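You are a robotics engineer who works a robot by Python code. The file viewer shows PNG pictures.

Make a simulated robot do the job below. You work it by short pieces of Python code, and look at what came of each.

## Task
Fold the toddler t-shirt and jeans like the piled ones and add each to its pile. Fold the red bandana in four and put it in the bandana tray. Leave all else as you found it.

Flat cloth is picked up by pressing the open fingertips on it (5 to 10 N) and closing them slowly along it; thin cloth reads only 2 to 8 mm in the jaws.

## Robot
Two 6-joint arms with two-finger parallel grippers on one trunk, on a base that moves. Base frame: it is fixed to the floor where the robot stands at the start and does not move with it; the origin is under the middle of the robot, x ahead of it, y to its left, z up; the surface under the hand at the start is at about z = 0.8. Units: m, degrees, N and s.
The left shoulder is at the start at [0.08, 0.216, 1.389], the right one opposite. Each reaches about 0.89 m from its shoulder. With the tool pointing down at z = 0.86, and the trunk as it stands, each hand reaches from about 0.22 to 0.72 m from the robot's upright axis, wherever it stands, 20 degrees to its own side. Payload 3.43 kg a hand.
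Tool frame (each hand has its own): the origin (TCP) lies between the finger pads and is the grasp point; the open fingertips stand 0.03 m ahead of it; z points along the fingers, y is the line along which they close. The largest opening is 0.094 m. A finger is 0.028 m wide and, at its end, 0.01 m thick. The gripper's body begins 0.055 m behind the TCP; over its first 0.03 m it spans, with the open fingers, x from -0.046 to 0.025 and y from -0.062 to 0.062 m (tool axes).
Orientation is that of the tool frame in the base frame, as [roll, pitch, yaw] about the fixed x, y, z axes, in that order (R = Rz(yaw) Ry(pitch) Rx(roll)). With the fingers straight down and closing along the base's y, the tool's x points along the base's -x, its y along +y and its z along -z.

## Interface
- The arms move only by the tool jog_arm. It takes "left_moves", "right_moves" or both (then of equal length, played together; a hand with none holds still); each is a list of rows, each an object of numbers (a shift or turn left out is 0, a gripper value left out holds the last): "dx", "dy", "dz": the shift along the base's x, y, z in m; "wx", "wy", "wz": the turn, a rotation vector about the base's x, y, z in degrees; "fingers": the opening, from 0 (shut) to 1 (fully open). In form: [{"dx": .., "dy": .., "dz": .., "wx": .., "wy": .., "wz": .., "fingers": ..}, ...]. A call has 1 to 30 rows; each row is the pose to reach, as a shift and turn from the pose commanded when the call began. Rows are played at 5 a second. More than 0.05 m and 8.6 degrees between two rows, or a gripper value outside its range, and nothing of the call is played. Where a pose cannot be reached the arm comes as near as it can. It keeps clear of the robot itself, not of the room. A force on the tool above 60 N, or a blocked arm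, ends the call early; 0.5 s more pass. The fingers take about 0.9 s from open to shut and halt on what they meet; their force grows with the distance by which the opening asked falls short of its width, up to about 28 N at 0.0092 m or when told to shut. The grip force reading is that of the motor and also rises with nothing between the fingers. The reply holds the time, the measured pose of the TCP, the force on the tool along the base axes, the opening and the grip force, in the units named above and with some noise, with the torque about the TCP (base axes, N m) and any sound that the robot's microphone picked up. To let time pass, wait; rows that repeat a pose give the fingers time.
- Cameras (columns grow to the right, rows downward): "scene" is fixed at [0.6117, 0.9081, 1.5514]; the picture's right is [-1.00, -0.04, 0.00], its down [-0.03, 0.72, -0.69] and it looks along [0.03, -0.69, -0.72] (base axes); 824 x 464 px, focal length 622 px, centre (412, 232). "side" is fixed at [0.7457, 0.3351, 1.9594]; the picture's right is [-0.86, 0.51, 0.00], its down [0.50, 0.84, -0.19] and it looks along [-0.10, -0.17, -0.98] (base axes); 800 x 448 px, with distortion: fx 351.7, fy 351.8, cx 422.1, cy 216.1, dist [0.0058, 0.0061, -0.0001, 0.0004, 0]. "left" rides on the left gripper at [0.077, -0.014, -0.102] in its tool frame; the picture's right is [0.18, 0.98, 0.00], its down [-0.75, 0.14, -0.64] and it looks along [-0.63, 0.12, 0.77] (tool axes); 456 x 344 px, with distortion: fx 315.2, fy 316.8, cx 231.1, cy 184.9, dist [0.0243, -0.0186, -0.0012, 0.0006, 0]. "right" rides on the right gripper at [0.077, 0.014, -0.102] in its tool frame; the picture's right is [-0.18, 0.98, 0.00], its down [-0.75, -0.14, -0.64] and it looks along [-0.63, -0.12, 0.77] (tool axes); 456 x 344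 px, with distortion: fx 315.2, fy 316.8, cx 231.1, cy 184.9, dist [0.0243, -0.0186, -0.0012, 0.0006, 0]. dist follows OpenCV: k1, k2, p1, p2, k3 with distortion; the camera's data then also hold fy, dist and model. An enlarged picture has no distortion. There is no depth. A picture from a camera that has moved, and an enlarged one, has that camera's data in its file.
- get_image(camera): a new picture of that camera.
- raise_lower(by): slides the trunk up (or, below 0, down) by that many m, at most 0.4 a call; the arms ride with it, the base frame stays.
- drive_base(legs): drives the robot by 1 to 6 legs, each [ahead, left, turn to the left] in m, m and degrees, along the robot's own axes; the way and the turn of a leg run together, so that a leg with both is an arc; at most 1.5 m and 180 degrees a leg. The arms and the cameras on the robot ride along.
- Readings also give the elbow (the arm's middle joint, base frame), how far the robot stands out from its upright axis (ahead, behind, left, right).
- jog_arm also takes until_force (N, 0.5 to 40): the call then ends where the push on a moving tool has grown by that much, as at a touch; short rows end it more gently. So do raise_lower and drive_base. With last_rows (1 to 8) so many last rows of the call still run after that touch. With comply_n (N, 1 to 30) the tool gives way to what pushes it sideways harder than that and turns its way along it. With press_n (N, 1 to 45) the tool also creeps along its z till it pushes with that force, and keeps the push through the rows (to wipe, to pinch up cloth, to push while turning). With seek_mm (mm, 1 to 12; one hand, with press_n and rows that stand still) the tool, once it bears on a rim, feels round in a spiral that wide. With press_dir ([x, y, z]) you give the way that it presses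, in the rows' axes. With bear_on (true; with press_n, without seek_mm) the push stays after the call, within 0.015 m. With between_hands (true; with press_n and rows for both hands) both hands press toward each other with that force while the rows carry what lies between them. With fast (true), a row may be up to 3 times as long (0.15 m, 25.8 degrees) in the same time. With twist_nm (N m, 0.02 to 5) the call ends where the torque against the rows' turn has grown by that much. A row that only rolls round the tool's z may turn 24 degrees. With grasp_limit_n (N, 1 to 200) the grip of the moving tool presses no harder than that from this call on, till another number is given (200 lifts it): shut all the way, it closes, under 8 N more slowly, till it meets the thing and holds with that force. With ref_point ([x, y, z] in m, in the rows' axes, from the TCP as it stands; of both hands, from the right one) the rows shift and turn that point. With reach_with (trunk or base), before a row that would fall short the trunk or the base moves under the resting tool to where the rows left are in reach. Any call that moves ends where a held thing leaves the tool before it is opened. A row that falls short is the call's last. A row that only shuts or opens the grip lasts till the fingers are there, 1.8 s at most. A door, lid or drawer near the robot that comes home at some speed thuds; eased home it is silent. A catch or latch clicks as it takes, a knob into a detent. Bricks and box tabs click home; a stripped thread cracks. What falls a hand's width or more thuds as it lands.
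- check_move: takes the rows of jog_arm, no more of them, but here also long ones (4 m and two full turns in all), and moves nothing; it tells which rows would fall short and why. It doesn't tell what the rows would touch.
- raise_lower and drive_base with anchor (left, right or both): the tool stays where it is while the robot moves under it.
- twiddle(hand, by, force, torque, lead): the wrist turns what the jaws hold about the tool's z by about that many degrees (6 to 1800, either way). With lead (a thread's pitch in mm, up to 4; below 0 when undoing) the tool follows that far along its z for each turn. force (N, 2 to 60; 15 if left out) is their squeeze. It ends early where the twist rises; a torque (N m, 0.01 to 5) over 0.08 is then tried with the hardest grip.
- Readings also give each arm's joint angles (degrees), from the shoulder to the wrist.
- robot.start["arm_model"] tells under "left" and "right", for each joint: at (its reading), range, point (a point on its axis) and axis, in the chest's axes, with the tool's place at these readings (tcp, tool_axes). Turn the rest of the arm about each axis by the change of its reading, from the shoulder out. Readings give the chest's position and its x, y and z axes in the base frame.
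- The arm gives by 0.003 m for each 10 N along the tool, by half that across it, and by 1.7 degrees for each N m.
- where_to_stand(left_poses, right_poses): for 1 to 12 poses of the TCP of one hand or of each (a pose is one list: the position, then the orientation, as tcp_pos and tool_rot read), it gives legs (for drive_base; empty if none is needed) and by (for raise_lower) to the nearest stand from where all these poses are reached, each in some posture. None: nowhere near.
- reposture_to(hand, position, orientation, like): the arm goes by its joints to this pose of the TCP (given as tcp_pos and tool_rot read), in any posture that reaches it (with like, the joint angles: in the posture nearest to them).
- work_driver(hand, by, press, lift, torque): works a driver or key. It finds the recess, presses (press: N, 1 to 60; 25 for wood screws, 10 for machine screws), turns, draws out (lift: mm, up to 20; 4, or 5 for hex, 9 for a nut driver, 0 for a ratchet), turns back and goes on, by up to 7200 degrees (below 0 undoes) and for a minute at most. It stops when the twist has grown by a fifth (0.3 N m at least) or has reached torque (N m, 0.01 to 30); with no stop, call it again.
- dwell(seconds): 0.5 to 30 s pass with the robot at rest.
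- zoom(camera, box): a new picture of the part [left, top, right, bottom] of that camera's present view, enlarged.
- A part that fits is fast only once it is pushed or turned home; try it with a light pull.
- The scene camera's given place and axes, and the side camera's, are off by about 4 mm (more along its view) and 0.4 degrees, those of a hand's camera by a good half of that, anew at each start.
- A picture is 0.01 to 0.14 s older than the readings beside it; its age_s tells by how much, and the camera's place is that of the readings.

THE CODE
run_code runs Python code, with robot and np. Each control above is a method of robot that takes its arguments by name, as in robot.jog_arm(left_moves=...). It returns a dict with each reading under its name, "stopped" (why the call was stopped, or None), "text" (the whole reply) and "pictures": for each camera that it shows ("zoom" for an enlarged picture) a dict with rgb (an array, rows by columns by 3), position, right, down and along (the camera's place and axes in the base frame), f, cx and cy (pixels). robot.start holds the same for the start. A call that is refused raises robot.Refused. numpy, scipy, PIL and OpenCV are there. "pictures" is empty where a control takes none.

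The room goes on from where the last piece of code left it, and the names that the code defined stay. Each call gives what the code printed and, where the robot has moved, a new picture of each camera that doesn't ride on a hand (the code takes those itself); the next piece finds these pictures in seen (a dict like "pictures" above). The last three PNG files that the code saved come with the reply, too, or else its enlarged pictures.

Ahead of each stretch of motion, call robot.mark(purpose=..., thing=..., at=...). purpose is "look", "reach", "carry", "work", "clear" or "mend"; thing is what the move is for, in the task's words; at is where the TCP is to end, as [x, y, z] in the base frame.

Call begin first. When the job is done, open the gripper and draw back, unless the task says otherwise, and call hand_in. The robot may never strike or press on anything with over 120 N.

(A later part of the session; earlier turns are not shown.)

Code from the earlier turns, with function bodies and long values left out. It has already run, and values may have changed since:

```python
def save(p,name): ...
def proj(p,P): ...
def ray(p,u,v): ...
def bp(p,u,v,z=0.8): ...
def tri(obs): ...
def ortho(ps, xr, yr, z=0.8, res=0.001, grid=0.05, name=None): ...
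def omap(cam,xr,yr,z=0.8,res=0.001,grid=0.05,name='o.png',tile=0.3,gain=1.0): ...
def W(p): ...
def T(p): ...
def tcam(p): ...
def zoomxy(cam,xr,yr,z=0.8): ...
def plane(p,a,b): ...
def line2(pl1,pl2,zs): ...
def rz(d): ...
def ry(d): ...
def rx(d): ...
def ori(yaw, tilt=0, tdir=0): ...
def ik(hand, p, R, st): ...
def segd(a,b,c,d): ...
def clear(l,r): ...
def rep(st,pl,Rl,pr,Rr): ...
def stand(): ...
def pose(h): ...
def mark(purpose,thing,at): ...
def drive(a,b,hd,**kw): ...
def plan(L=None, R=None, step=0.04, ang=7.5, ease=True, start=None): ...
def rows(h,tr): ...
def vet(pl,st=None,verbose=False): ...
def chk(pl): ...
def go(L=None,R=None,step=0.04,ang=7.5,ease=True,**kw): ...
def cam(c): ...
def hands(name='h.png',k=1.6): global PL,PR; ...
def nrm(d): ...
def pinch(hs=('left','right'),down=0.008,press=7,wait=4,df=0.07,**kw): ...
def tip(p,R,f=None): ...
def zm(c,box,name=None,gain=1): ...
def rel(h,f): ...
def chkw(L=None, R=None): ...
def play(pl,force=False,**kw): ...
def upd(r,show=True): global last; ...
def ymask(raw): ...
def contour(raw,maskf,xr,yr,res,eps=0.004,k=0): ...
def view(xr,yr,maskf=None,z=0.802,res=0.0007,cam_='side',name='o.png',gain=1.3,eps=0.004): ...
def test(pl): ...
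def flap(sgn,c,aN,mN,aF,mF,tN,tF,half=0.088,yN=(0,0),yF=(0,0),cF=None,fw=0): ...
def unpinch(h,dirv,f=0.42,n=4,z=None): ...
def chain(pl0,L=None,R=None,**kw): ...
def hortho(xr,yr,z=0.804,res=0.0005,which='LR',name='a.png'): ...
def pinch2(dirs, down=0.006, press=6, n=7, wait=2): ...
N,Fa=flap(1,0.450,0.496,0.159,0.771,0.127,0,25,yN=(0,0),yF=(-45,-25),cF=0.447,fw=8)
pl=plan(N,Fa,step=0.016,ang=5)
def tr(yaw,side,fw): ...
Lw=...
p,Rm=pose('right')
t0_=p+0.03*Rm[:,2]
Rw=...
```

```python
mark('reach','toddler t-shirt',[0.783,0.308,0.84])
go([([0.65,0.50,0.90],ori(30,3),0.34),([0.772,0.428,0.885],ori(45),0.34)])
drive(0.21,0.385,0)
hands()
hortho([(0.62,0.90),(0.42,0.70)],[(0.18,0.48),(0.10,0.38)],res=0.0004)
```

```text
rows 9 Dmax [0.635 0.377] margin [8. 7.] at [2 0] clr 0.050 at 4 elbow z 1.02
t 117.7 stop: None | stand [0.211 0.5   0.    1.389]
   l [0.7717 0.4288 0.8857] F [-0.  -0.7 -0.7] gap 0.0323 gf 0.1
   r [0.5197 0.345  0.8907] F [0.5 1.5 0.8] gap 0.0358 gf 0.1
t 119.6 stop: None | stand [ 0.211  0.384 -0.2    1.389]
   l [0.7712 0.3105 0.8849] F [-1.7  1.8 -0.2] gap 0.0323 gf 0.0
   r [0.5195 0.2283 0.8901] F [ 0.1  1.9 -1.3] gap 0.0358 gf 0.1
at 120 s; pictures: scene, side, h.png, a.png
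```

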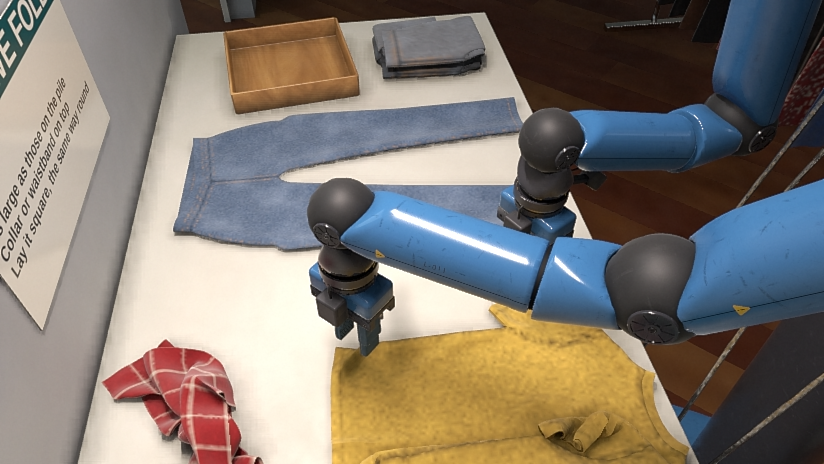

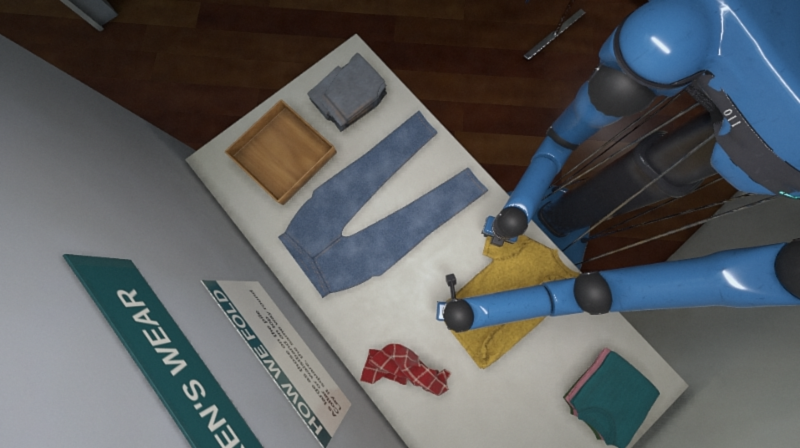

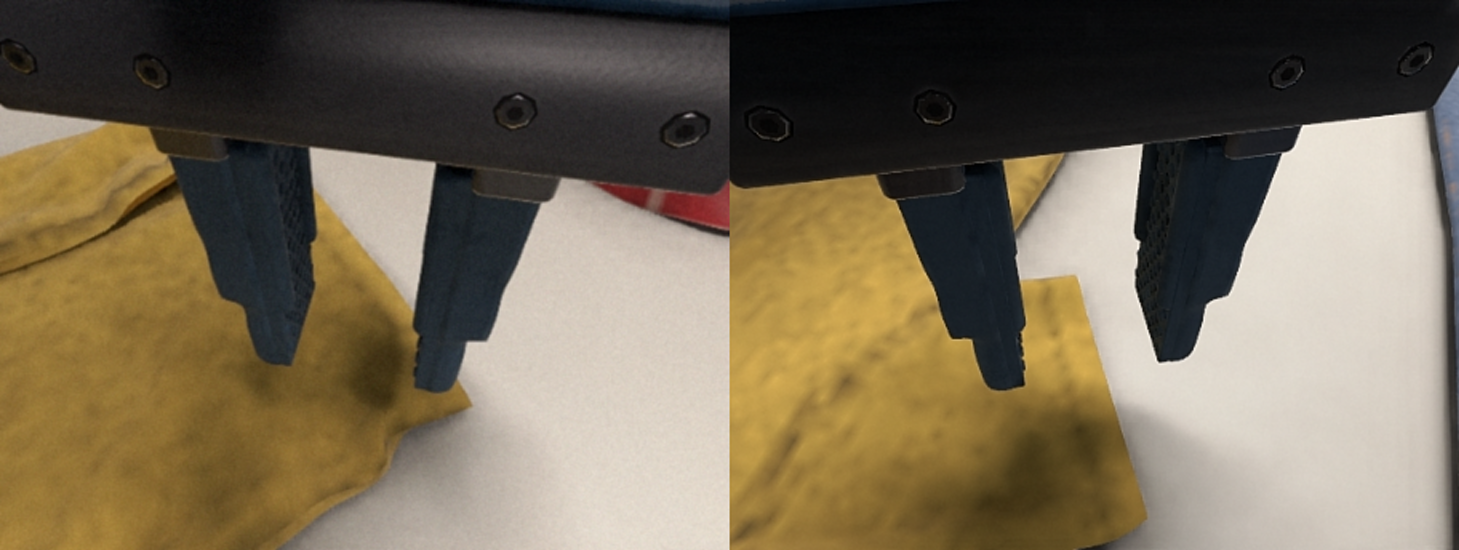

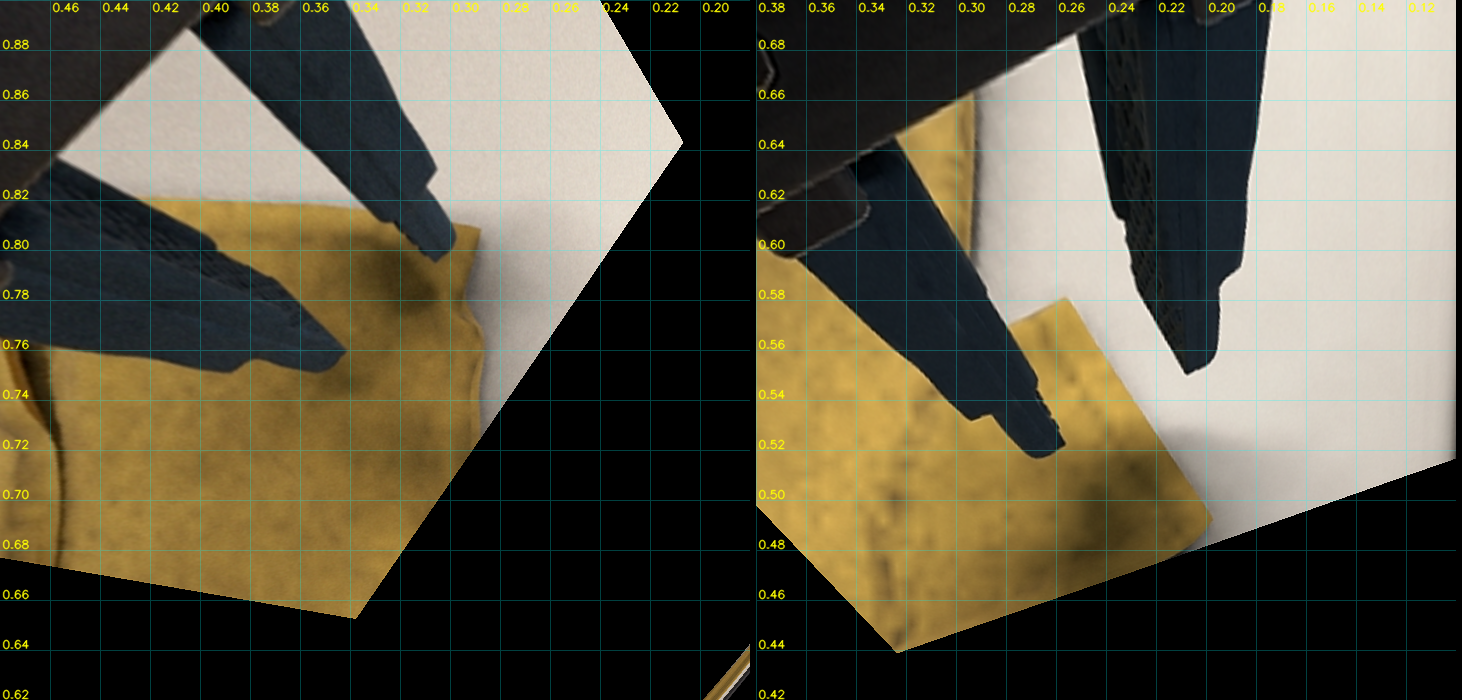

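```python
mark('reach','toddler t-shirt',[0.787,0.311,0.833])
go([([0.785,0.311,0.86],ori(45),0.3),([0.787,0.311,0.84],None,0.3)],[([0.513,0.237,0.86],ori(33),0.33),([0.512,0.239,0.84],None,0.33)],step=0.02)
r=pinch2({'left':[-1,1,0],'right':[-0.55,0.835,0]},down=0.006,n=5)
assert r['left_finger_gap']>0.002 and r['right_finger_gap']>0.002
def arc(p0,p1,Rf,hk=0.9,ts=(25,60,95,130,160,180)):
    # tip path from p0 to p1 over a half circle; Rf(u) gives the tool's turn
    p0=np.array(p0,float);p1=np.array(p1,float);r=np.linalg.norm((p1-p0)[:2])/2;o=[]
    for t in ts:
        u=t/180;k=(1-np.cos(np.radians(t)))/2
        p=p0+(p1-p0)*k;p[2]=p0[2]+(p1[2]-p0[2])*u+hk*r*np.sin(np.radians(t))
        o.append(tip(p,Rf(u)))
    return o
def tp(h):
    p,Rm=pose(h);return p+0.03*Rm[:,2]
Nw=arc(tp('right'),[0.505,0.447,0.828],lambda u:ry(-10*min(1,2*u))@ori(33-45*u,0),hk=0.8)
Fw=arc(tp('left'),[0.777,0.374,0.818],lambda u:ori(45-20*u,22*u,-90),hk=1.05)
pl=plan(Fw,Nw,step=0.02,ang=5)
mark('work','toddler t-shirt',Nw[-1][0])
play(pl)
hands()
_=view((0.3,0.88),(0.13,0.73))
```

```text
rows 4 Dmax [0.668 0.415] margin [25.  9.] at [0 0] clr 0.105 at 0 elbow z 1.03
t 120.8 stop: None | stand [ 0.211  0.385 -0.2    1.389]
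   l [0.7876 0.3125 0.84  ] F [-0.3 -1.3  1.4] gap 0.0284 gf 0.0
   r [0.5117 0.2399 0.8403] F [1.2 1.7 1.2] gap 0.0309 gf 0.1
t 122.9 stop: None | stand [ 0.211  0.385 -0.2    1.389]
   l [0.7792 0.3198 0.8335] F [ 0.1 -1.3  5.3] gap 0.0032 gf 27.9
   r [0.5046 0.2512 0.8328] F [ 3.9 -1.9  6.4] gap 0.0038 gf 27.1
rows 15 Dmax [0.659 0.465] margin [27.  7.] at [7 8] clr -0.004 at 13 elbow z 1.02
t 126.4 stop: None | stand [ 0.211  0.385 -0.2    1.389]
   l [0.7761 0.387  0.8428] F [ 1.5  0.2 -0.4] gap 0.0032 gf 28.2
   r [0.4998 0.4472 0.8549] F [1.6 1.  1.3] gap 0.0036 gf 27.0
at 126 s; pictures: scene, side, h.png, o.png
```

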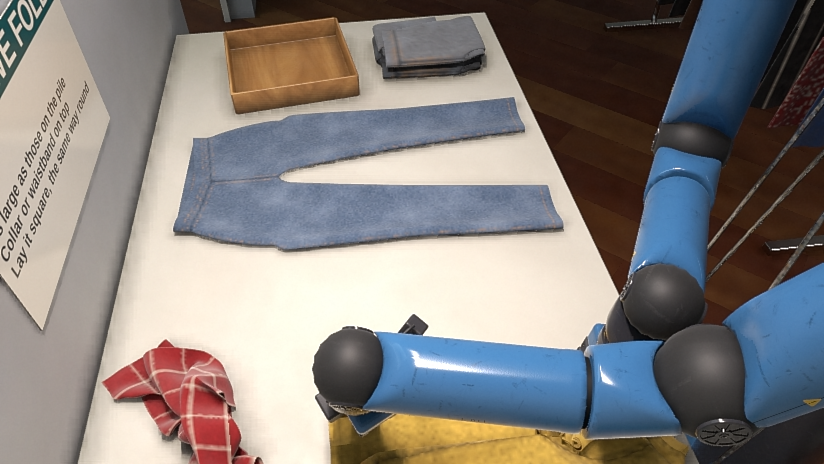

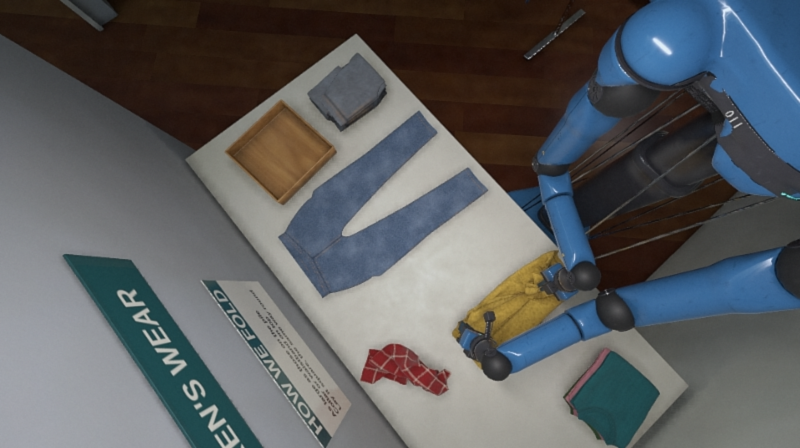

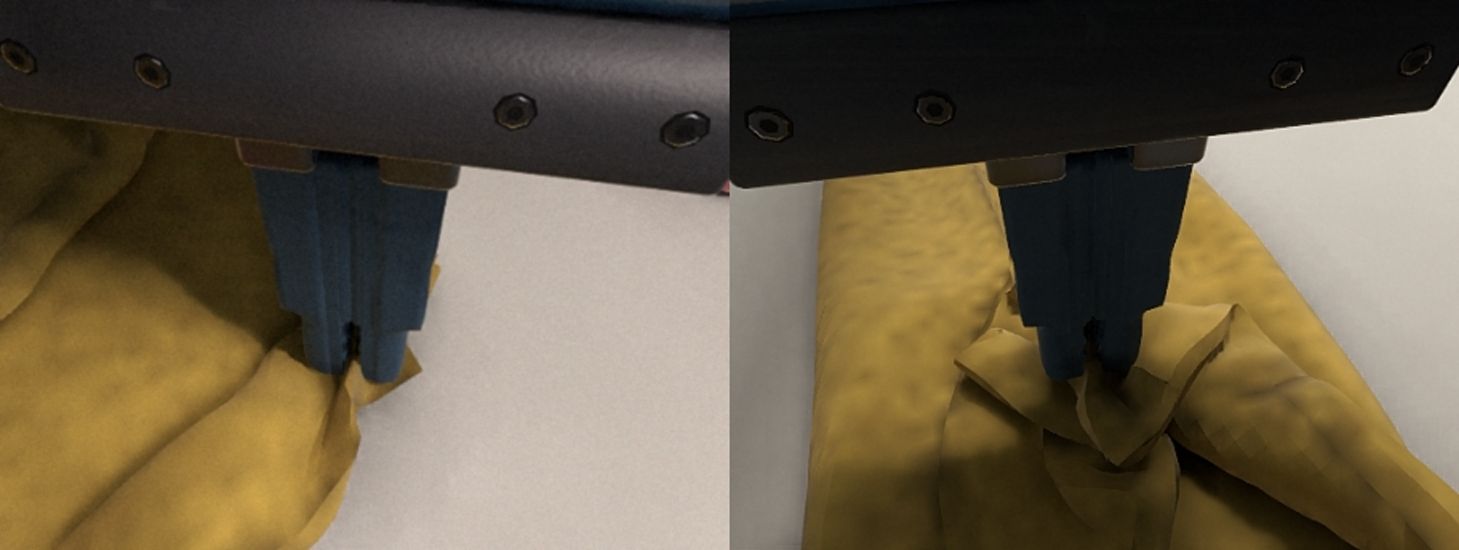

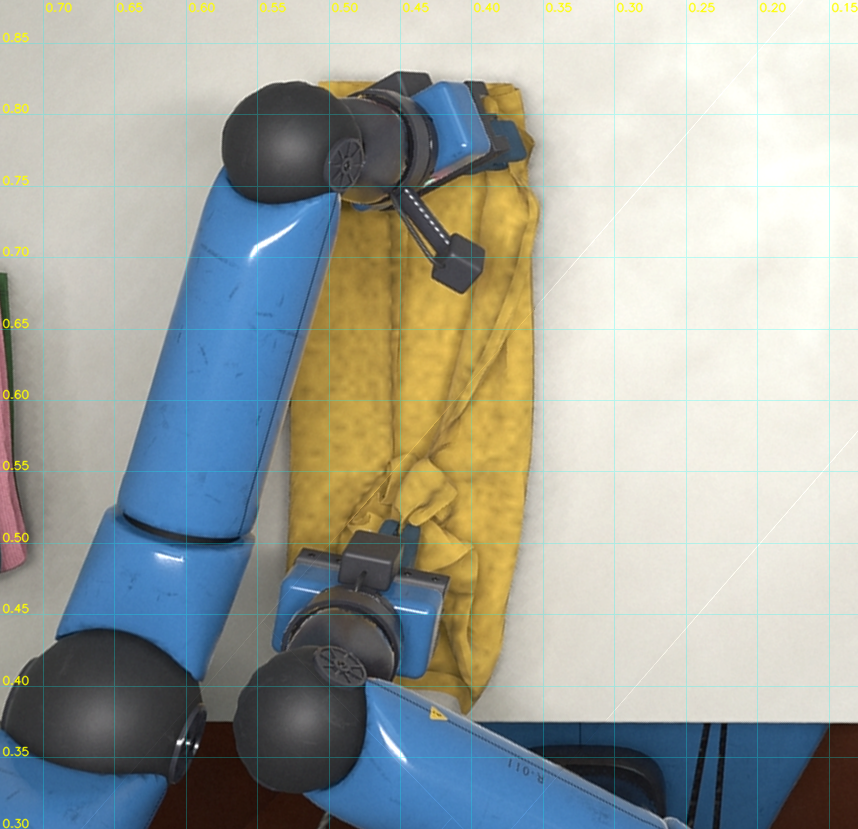

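```python
_=omap('side',(0.36,0.62),(0.32,0.56),z=0.81,res=0.00035,grid=0.02,name='a.png',tile=0.14,gain=1.4)
pb=zm('right',[0,0,456,200],'b.png',1.5)
hortho([(0.62,0.90),(0.42,0.70)],[(0.28,0.56),(0.32,0.60)],res=0.0004,z=0.81,name='c.png')
```

```text
at 126 s; pictures: a.png, b.png, c.png
```

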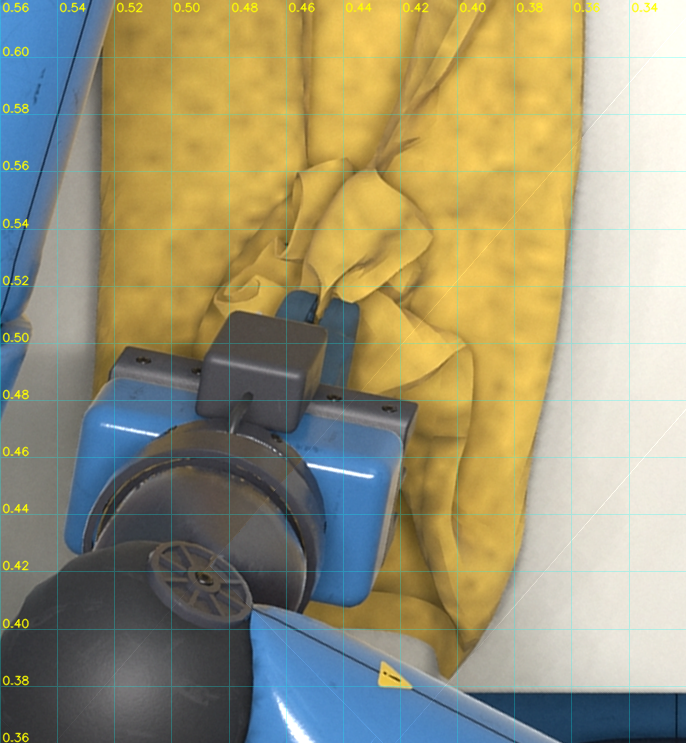

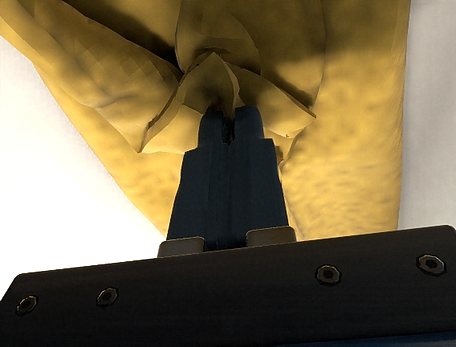

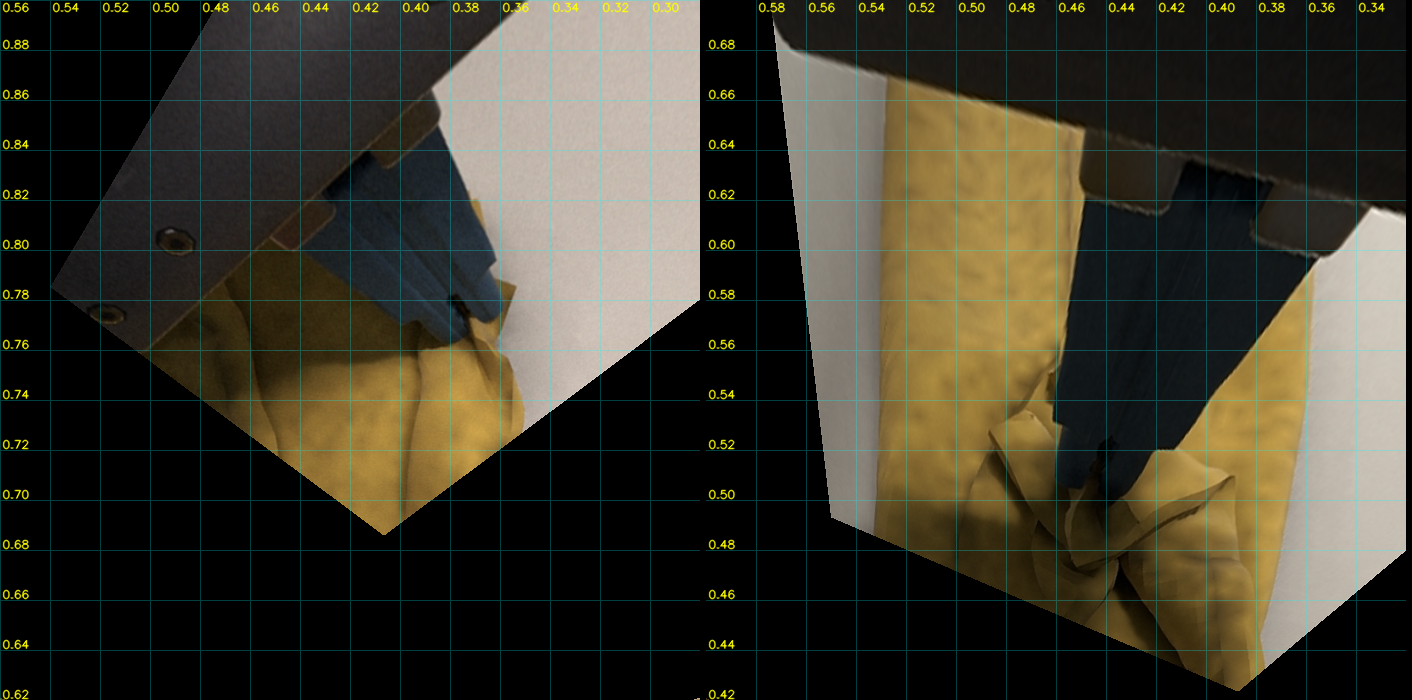

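```python
t0_=tp('left')
Lw=[tip([0.779,0.376,0.826],ori(12,48,-90),0),tip([0.78,0.378,0.823],ori(5,62,-90),0),
    tip([0.78,0.381,0.824],ori(5,62,-90),0.18),tip([0.781,0.388,0.825],ori(5,61,-90),0.24),tip([0.783,0.415,0.825],ori(5,55,-90),0.24),tip([0.78,0.44,0.85],ori(0,45,-90),0.3),tip([0.72,0.58,0.90],ori(-20,25,-90),0.34),tip([0.66,0.70,0.92],ori(-40,10,-90),0.36)]
pl=plan(Lw,step=[0.02,0.02,0.003,0.005,0.012,0.02,0.04,0.04])
vet(pl);print(test(pl))
for st in [(0.21,0.385,0,1.389),(0.15,0.45,0,1.389),(0.12,0.55,0,1.389),(0.12,0.55,0,1.45),(0.08,0.55,0,1.389),(0.1,0.5,0,1.42)]:
    for tl,fw in ((45,10),(60,15),(70,25)):
        q=tip([0.505,0.45,0.83],rz(fw)@ori(-15-fw,tl,-90));k=ik('right',q[0],q[1],st);print(st,tl,fw,k['q'].round(0),round(k['D'],3),k['w'].round(2))
```

```text
rows 21 Dmax [0.668 0.467] margin [-6. 18.] at [20  0] clr 0.002 at 0 elbow z 1.02
(False, 'left hand would fall short: row 19, 20, 21 (row 19: joint 5 at its end (1 is at the shoulder); short by 0.035 m and 7.0 degrees; the last pose is in reach with the trunk moved by 0.05 m; with reach_with the robot looks for a place from which the rows are in reach)')
(0.21, 0.385, 0, 1.389) 45 10 [ -67.   22.   62.  -27. -121.   76.] 0.622 [0.48 0.61 1.  ]
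(0.21, 0.385, 0, 1.389) 60 15 [ -71.   32.   36.  -33. -119.   84.] 0.67 [0.45 0.65 0.95]
(0.21, 0.385, 0, 1.389) 70 25 [ -76.   40.   12.  -40. -112.   97.] 0.689 [0.41 0.65 0.91]
(0.15, 0.45, 0, 1.389) 45 10 [ -57.   16.   70.  -33. -118.   64.] 0.599 [0.48 0.61 1.  ]
(0.15, 0.45, 0, 1.389) 60 15 [ -62.   22.   52.  -42. -118.   71.] 0.644 [0.45 0.65 0.95]
(0.15, 0.45, 0, 1.389) 70 25 [ -66.   23.   43.  -52. -116.   80.] 0.66 [0.41 0.65 0.91]
(0.12, 0.55, 0, 1.389) 45 10 [ -45.    6.   84.  -39. -114.   52.] 0.556 [0.48 0.61 1.  ]
(0.12, 0.55, 0, 1.389) 60 15 [ -51.    9.   71.  -50. -115.   59.] 0.597 [0.45 0.65 0.95]
(0.12, 0.55, 0, 1.389) 70 25 [ -56.    8.   66.  -60. -112.   68.] 0.611 [0.41 0.65 0.91]
(0.12, 0.55, 0, 1.45) 45 10 [ -45.    8.   70.  -37. -105.   59.] 0.6 [0.48 0.61 1.  ]
(0.12, 0.55, 0, 1.45) 60 15 [ -51.   14.   52.  -47. -106.   70.] 0.643 [0.45 0.65 0.95]
(0.12, 0.55, 0, 1.45) 70 25 [ -56.   15.   43.  -56. -103.   82.] 0.66 [0.41 0.65 0.91]
(0.08, 0.55, 0, 1.389) 45 10 [ -41.   11.   78.  -40. -111.   49.] 0.577 [0.48 0.61 1.  ]
(0.08, 0.55, 0, 1.389) 60 15 [ -47.   14.   65.  -52. -110.   57.] 0.615 [0.45 0.65 0.95]
(0.08, 0.55, 0, 1.389) 70 25 [ -51.   12.   60.  -62. -107.   67.] 0.626 [0.41 0.65 0.91]
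(0.1, 0.5, 0, 1.42) 45 10 [ -48.   16.   65.  -36. -109.   60.] 0.613 [0.48 0.61 1.  ]
(0.1, 0.5, 0, 1.42) 60 15 [ -53.   22.   46.  -46. -108.   70.] 0.655 [0.45 0.65 0.95]
(0.1, 0.5, 0, 1.42) 70 25 [ -58.   23.   37.  -55. -106.   81.] 0.669 [0.41 0.65 0.91]
at 126 s; pictures: scene, side
```

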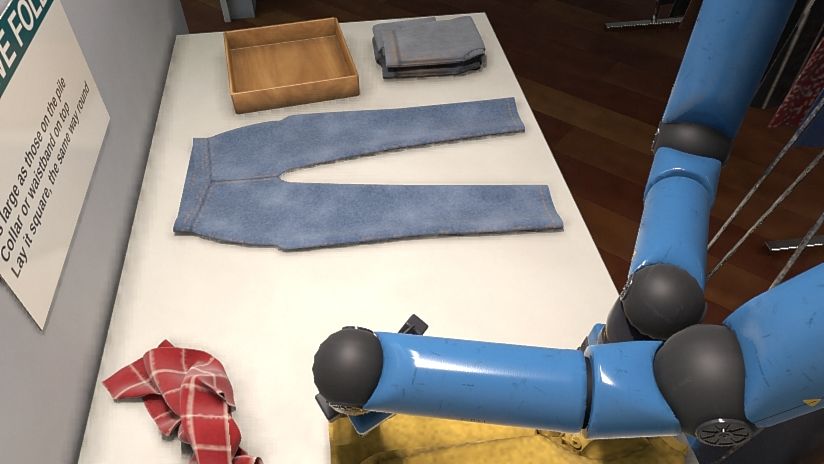

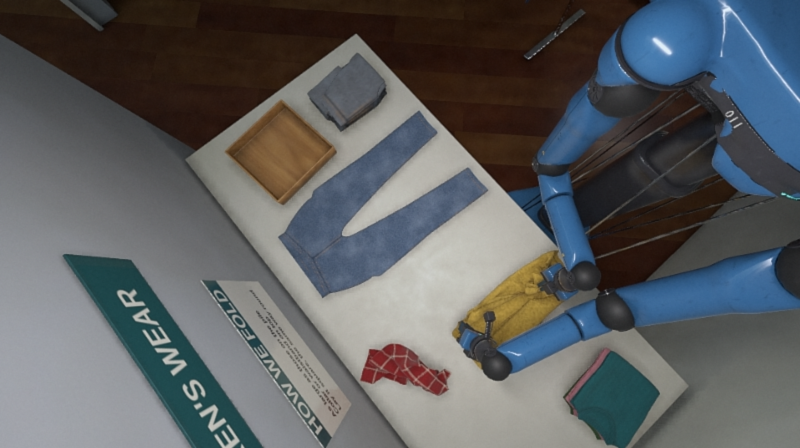

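```python
Lw=[tip([0.779,0.376,0.826],ori(12,48,-90),0),tip([0.78,0.378,0.823],ori(5,62,-90),0),
    tip([0.78,0.381,0.824],ori(5,62,-90),0.18),tip([0.781,0.388,0.825],ori(5,61,-90),0.24),tip([0.783,0.415,0.825],ori(5,55,-90),0.24),tip([0.782,0.44,0.85],ori(0,45,-85),0.3),tip([0.78,0.58,0.885],ori(-20,25,-60),0.34),tip([0.76,0.76,0.895],ori(-40,10,0),0.36)]
pl=plan(Lw,step=[0.02,0.02,0.003,0.005,0.012,0.02,0.04,0.04])
mark('work','toddler t-shirt',Lw[-1][0])
play(pl)
st=stand();kl=ik('left',*pose('left'),st)
for tl,fw in ((40,15),(45,25),(50,30),(55,35),(60,35),(60,40)):
    q=tip([0.50,0.445,0.832],ori(-15,tl,-90+fw));k=ik('right',q[0],q[1],st);print(tl,fw,k['q'].round(0),round(k['D'],3),k['w'].round(2),round(clear(kl,k),3))
_=view((0.3,0.88),(0.25,0.65))
```

```text
rows 23 Dmax [0.668 0.467] margin [14. 18.] at [20  0] clr 0.002 at 0 elbow z 1.02
t 132.1 stop: None | stand [ 0.211  0.385 -0.2    1.389]
   l [0.7546 0.7589 0.9253] F [-0.5 -0.2 -0.2] gap 0.0342 gf 0.0
   r [0.4996 0.4474 0.8553] F [1.6 1.  1.3] gap 0.0036 gf 26.1
40 15 [ -68.   16.   73.  -27. -120.   76.] 0.591 [0.46 0.59 1.01] -0.025
45 25 [ -72.   16.   72.  -33. -119.   79.] 0.595 [0.43 0.6  1.  ] -0.027
50 30 [ -75.   16.   68.  -38. -118.   81.] 0.604 [0.41 0.6  0.98] -0.017
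55 35 [ -77.   16.   65.  -43. -117.   84.] 0.613 [0.39 0.6  0.97] 0.001
60 35 [ -78.   19.   58.  -45. -118.   87.] 0.63 [0.38 0.61 0.95] 0.015
60 40 [ -80.   16.   62.  -48. -116.   88.] 0.621 [0.37 0.6  0.95] 0.024
at 132 s; pictures: scene, side, o.png
```

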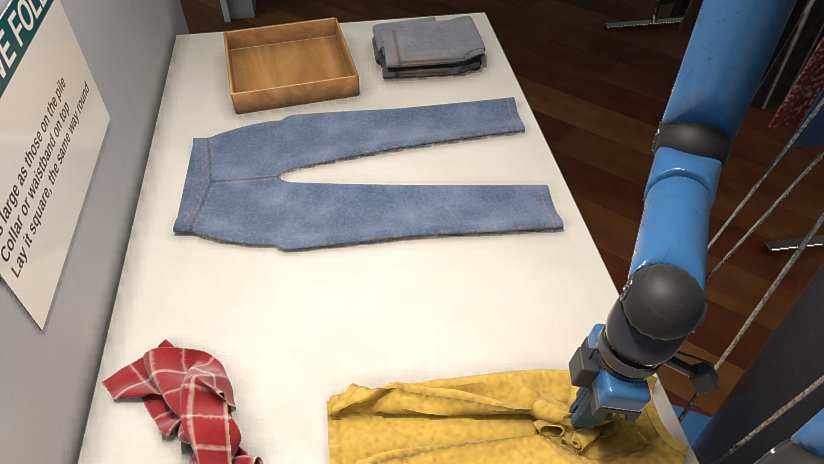

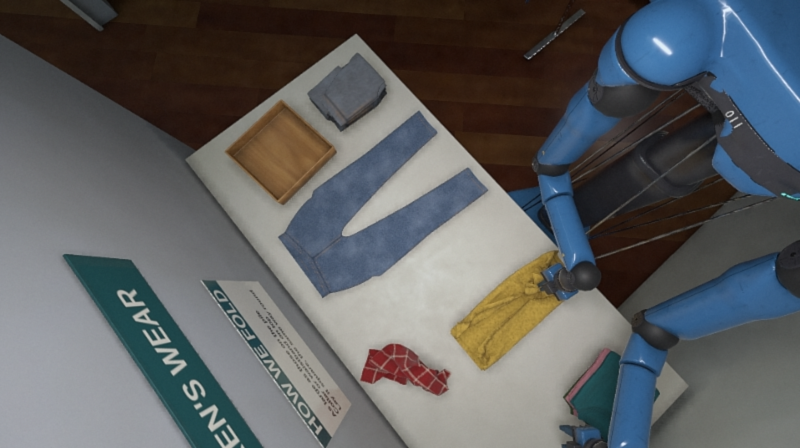

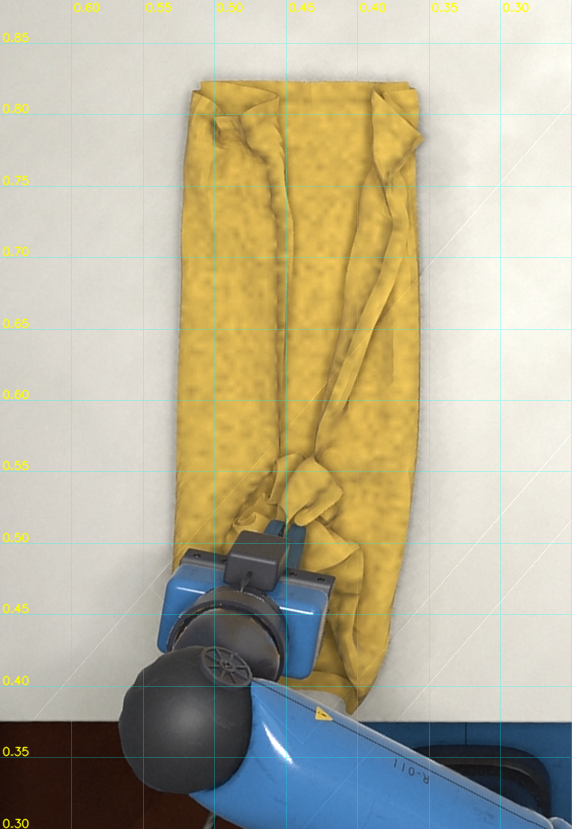

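```python
Rw=[tip([0.505,0.425,0.868],ry(-10)@ori(-2)),tip([0.505,0.375,0.905],ry(-10)@ori(10)),tip([0.503,0.338,0.91],ry(-10)@ori(16))]
mark('mend','toddler t-shirt',Rw[-1][0])
go(None,Rw,step=0.018)
hands()
_=view((0.3,0.88),(0.2,0.65))
za=zm('scene',[450,290,720,464],'a.png')
```

```text
rows 10 Dmax [0.526 0.46 ] margin [14.  5.] at [0 7] clr 0.103 at 0 elbow z 1.02
t 134.5 stop: None | stand [ 0.211  0.385 -0.2    1.389]
   l [0.7547 0.7588 0.9252] F [-0.5 -0.2 -0.2] gap 0.0342 gf 0.0
   r [0.4975 0.3373 0.9394] F [ 1.5  0.5 -0.6] gap 0.0036 gf 26.6
at 135 s; pictures: scene, side, h.png, o.png, a.png
```

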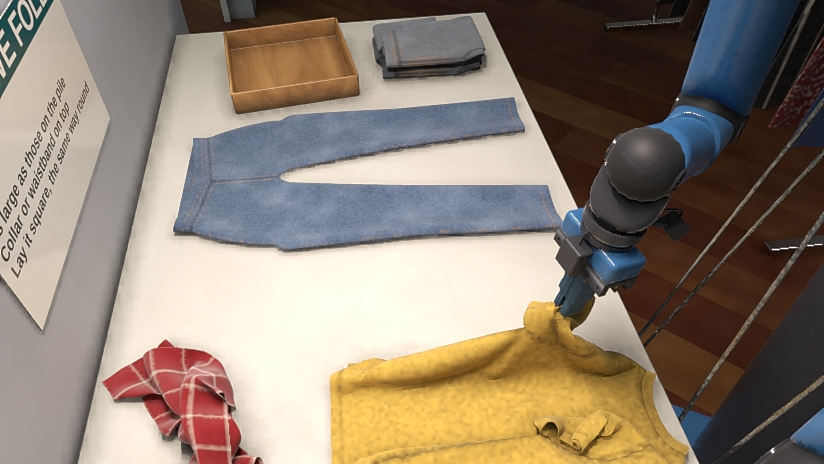

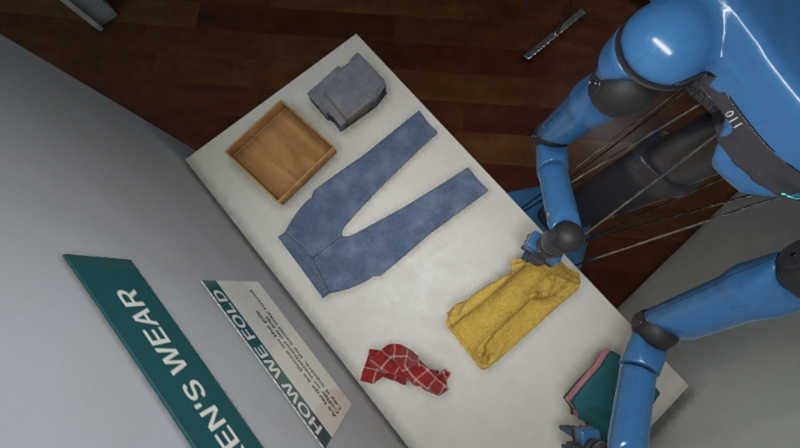

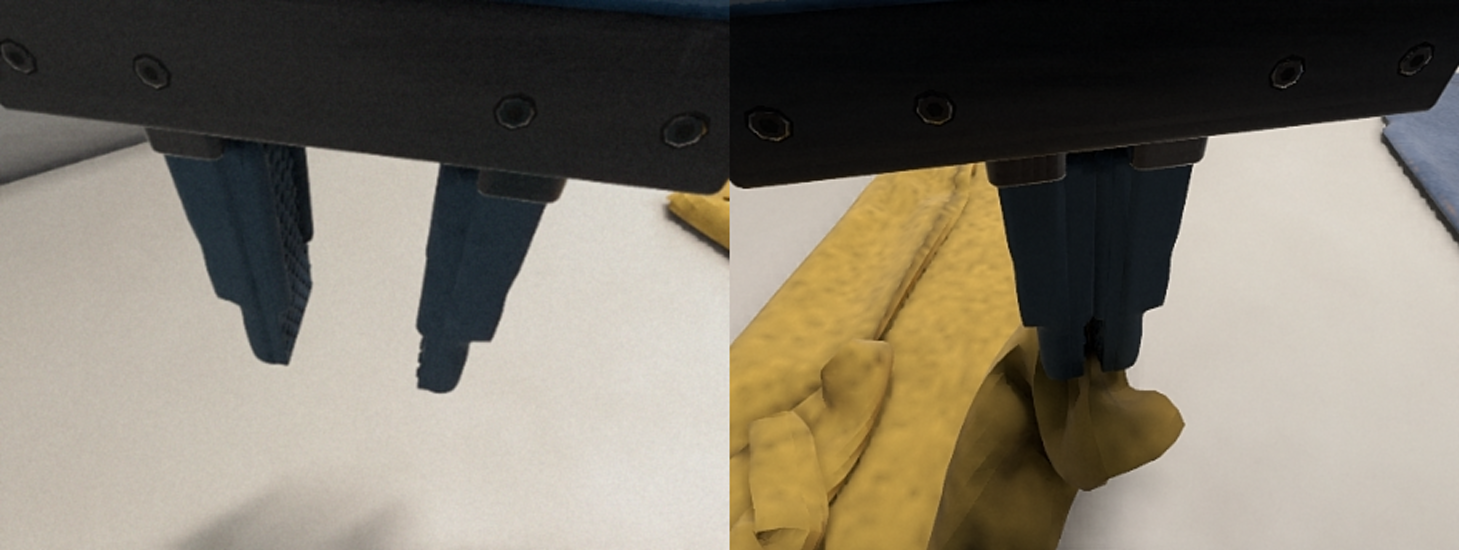

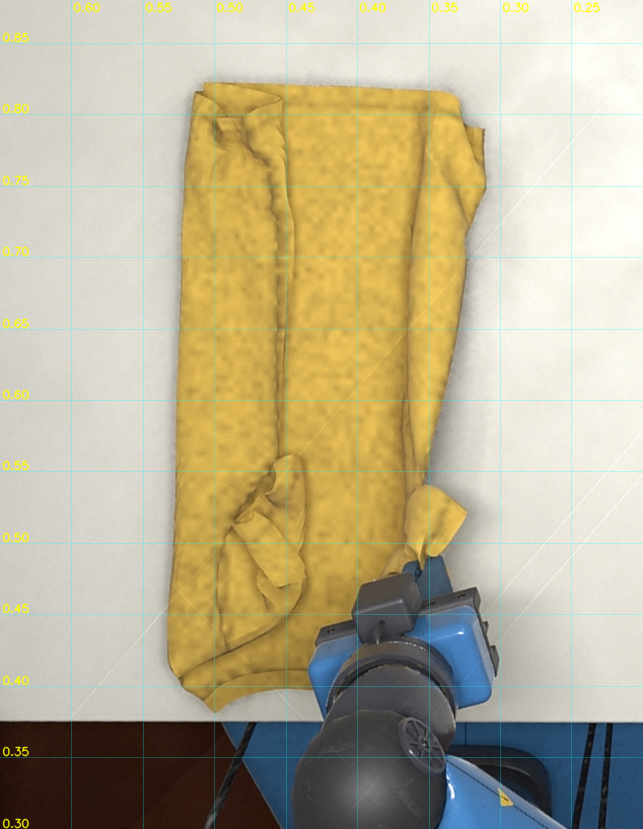

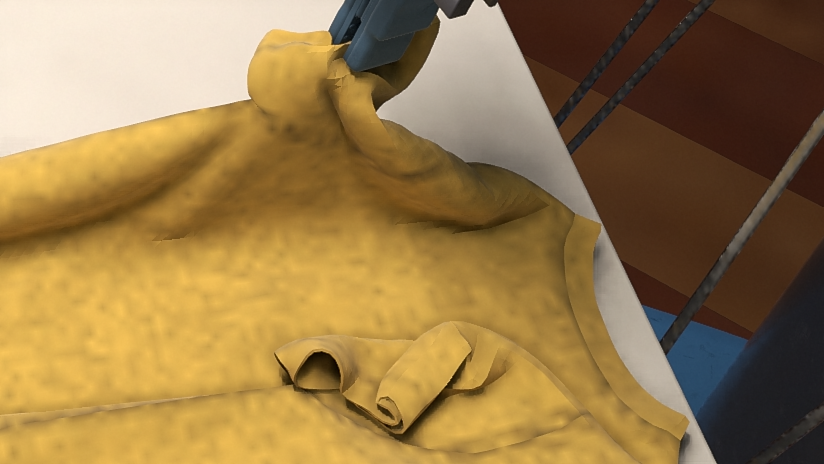

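```python
mark('mend','toddler t-shirt',[0.503,0.245,0.837])
go(None,[tip([0.503,0.295,0.885],ry(-6)@ori(24)),tip([0.504,0.26,0.84],ry(-2)@ori(31)),tip([0.504,0.247,0.807],ori(33))],step=0.02)
pl0={'right':unpinch('right',[0.55,-0.835,0],f=0.33,n=3,z=0.836)}
pl=chain(pl0,None,[([0.51,0.225,0.872],ori(30),0.36),([0.50,0.10,0.89],ori(15),0.36),([0.50,0.0,0.89],ori(0),0.36)])
play(pl)
_=view((0.3,0.88),(0.13,0.65),ymask)
za=zm('scene',[310,250,720,464],'a.png')
```

```text
rows 9 Dmax [0.526 0.415] margin [14.  6.] at [0 0] clr 0.205 at 0 elbow z 1.03
t 137.2 stop: None | stand [ 0.211  0.385 -0.2    1.389]
   l [0.7546 0.7588 0.9251] F [-0.5 -0.2 -0.2] gap 0.0342 gf 0.2
   r [0.5041 0.2472 0.8369] F [0.5 0.4 2.3] gap 0.0036 gf 26.6
rows 12 Dmax [0.526 0.418] margin [14.  6.] at [ 0 11] clr 0.310 at 0 elbow z 1.03
t 140.0 stop: None | stand [ 0.211  0.385 -0.2    1.389]
   l [0.7548 0.7585 0.9251] F [-0.5 -0.2 -0.2] gap 0.0342 gf 0.2
   r [ 0.5007 -0.0005  0.8904] F [1.  1.5 0.3] gap 0.0336 gf 0.2
[[0.822, 0.508], [0.814, 0.514], [0.767, 0.52], [0.418, 0.531], [0.399, 0.52], [0.382, 0.498], [0.4, 0.452], [0.398, 0.42], [0.383, 0.397], [0.399, 0.376], [0.429, 0.298], [0.481, 0.203], [0.493, 0.197], [0.536, 0.231], [0.568, 0.243], [0.561, 0.282], [0.662, 0.292], [0.733, 0.314], [0.75, 0.308], [0.79, 0.311], [0.806, 0.322], [0.817, 0.346]]
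at 140 s; pictures: scene, side, o.png, a.png
```

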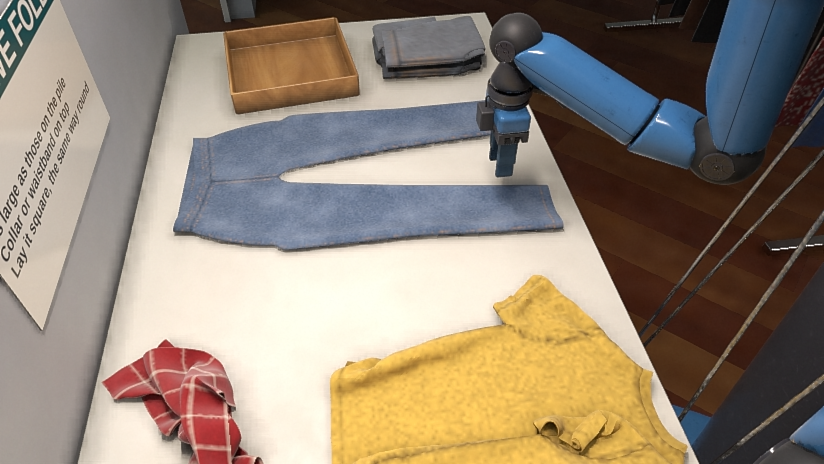

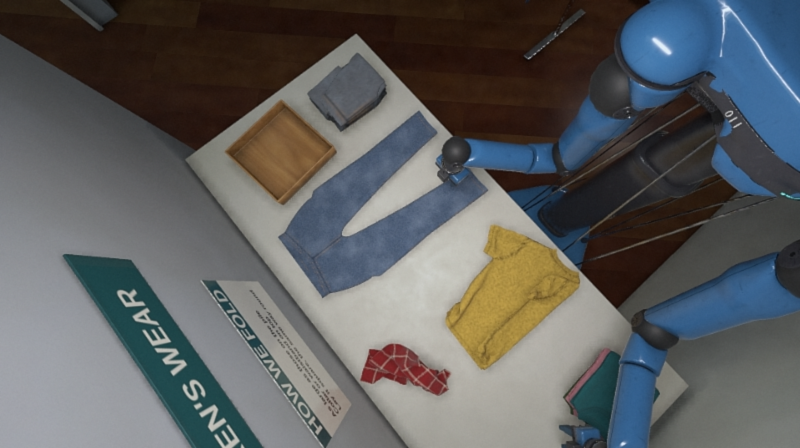

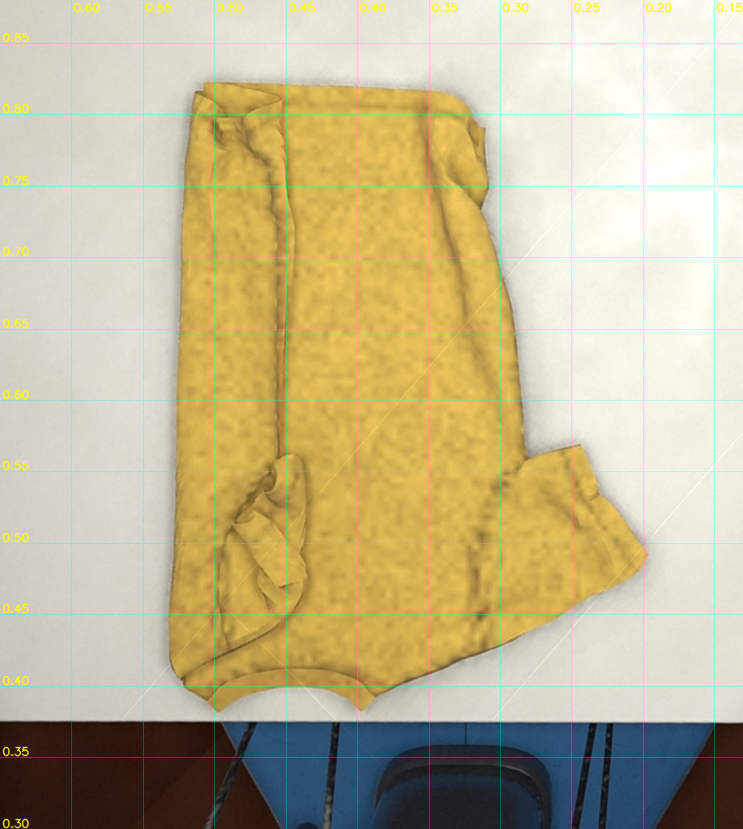

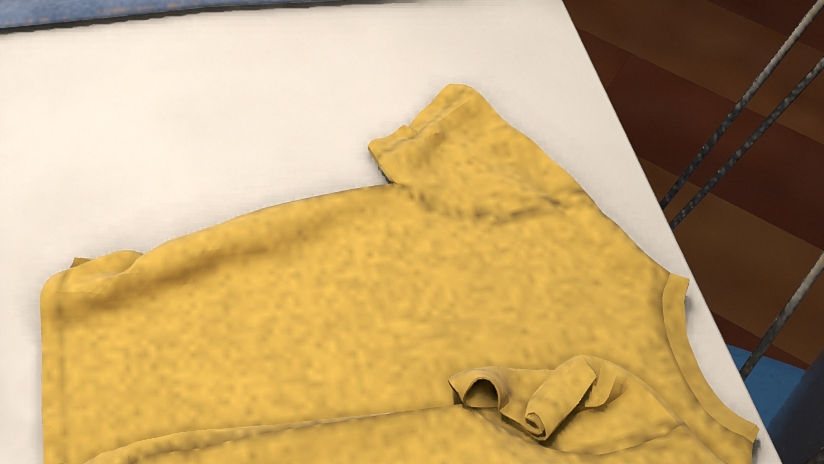

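```python
mark('reach','toddler t-shirt',[0.499,0.224,0.833])
go([([0.64,0.50,0.895],ori(-28,4),0.3),([0.505,0.245,0.875],ori(-14),0.26),([0.499,0.224,0.841],ori(-14),0.26)])
r=pinch2({'left':[0.24,0.97,0]},down=0.007,n=4)
hands()
assert r['left_finger_gap']>0.002
Lw=arc(tp('left'),[0.503,0.452,0.843],lambda u:ori(-14+20*u,70*u,-90),hk=0.78)
pl=plan(Lw,step=0.02,ang=6)
mark('work','toddler t-shirt',Lw[-1][0])
play(pl)
_=view((0.3,0.88),(0.2,0.65))
za=zm('scene',[310,250,720,464],'a.png')
```

```text
rows 17 Dmax [0.55  0.399] margin [8. 6.] at [11  0] clr 0.079 at 16 elbow z 1.03
left hand would fall short: row 15, 16, 17 (row 15: the arm would meet the robot's body; short by 0.008 m and 0.0 degrees; no clear posture reaches the last pose from here; it does with the base -0.1 m ahead and 0.0 to the left; it does with the tool turned by [-15.0, 1.0, 0.0] degrees about the base axes; with reach_with the robot looks for a place from which the rows are in reach)
Traceback (most recent call last):
  File "code50", line 3, in <module>
    go([([0.64,0.50,0.895],ori(-28,4),0.3),([0.505,0.245,0.875],ori(-14),0.26),([0.499,0.224,0.841],ori(-14),0.26)])
    ~~^^^^^^^^^^^^^^^^^^^^^^^^^^^^^^^^^^^^^^^^^^^^^^^^^^^^^^^^^^^^^^^^^^^^^^^^^^^^^^^^^^^^^^^^^^^^^^^^^^^^^^^^^^^^^^
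  File "code8", line 83, in go
    def go(L=None,R=None,step=0.04,ang=7.5,ease=True,**kw): return play(plan(L,R,step,ang,ease),**kw)
                                                                   ~~~~^^^^^^^^^^^^^^^^^^^^^^^^^^^^^^
  File "code20", line 10, in play
    if not force: raise RuntimeError('short')
                  ^^^^^^^^^^^^^^^^^^^^^^^^^^^
RuntimeError: short
at 140 s; pictures: scene, side
```

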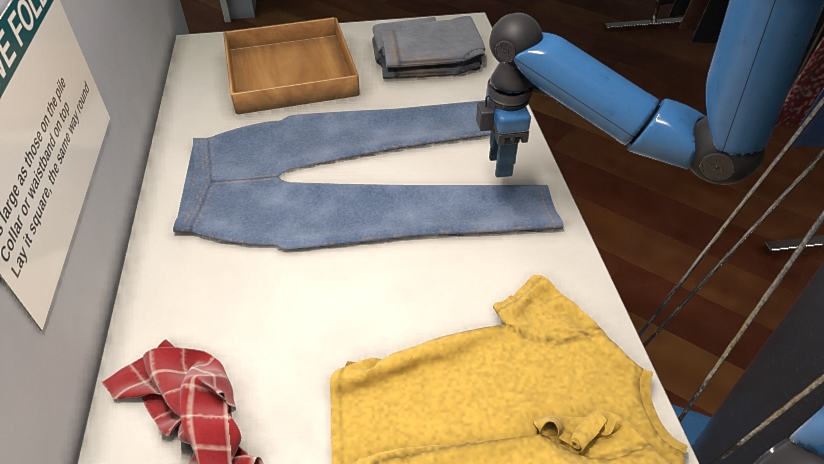

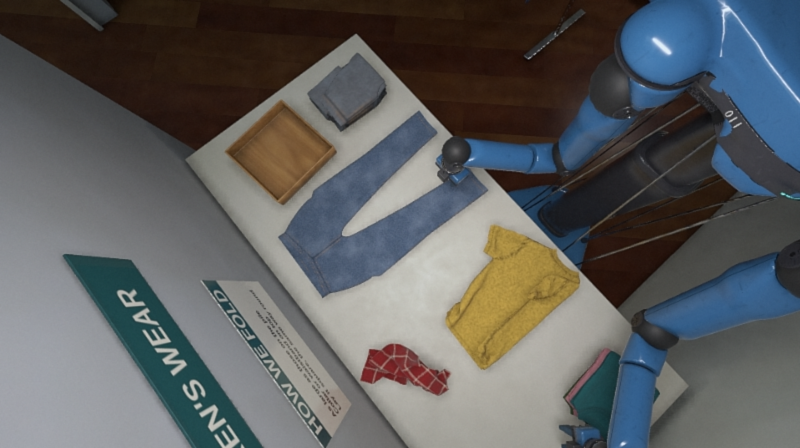

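```python
mark('reach','toddler t-shirt',[0.499,0.224,0.833])
drive(0.182,0.335,0)
go([([0.62,0.46,0.895],ori(-28,4),0.3),([0.505,0.245,0.875],ori(-14),0.26),([0.499,0.224,0.841],ori(-14),0.26)])
r=pinch2({'left':[0.24,0.97,0]},down=0.007,n=4)
hands()
assert r['left_finger_gap']>0.002
Lw=arc(tp('left'),[0.503,0.452,0.843],lambda u:ori(-14+20*u,70*u,-90),hk=0.78)
pl=plan(Lw,step=0.02,ang=6)
mark('work','toddler t-shirt',Lw[-1][0])
play(pl)
_=view((0.3,0.88),(0.2,0.65))
za=zm('scene',[310,250,720,464],'a.png')
```

```text
t 141.6 stop: None | stand [ 0.18   0.332 -0.2    1.389]
   l [0.723  0.7069 0.9263] F [-0.5 -1.1  0.8] gap 0.0342 gf 0.1
   r [ 0.4697 -0.0516  0.8899] F [ 0.8 -0.2  0.4] gap 0.0336 gf 0.2
rows 15 Dmax [0.528 0.399] margin [8. 6.] at [10  0] clr 0.139 at 14 elbow z 1.03
t 145.1 stop: None | stand [ 0.181  0.334 -0.2    1.389]
   l [0.5    0.2259 0.8402] F [ 0.1  0.2 -0.3] gap 0.0251 gf 0.1
   r [ 0.4708 -0.0497  0.8904] F [ 0.4 -0.4  1. ] gap 0.0336 gf 0.0
t 147.0 stop: None | stand [ 0.181  0.334 -0.2    1.389]
   l [0.5019 0.2347 0.8333] F [-0.2 -1.7  6.5] gap 0.0 gf 12.5
   r [ 0.4706 -0.0498  0.8904] F [0.8 0.3 1. ] gap 0.0336 gf 0.1
Traceback (most recent call last):
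  File "code51", line 7, in <module>
    assert r['left_finger_gap']>0.002
           ^^^^^^^^^^^^^^^^^^^^^^^^^^
AssertionError
at 147 s; pictures: scene, side, h.png
```

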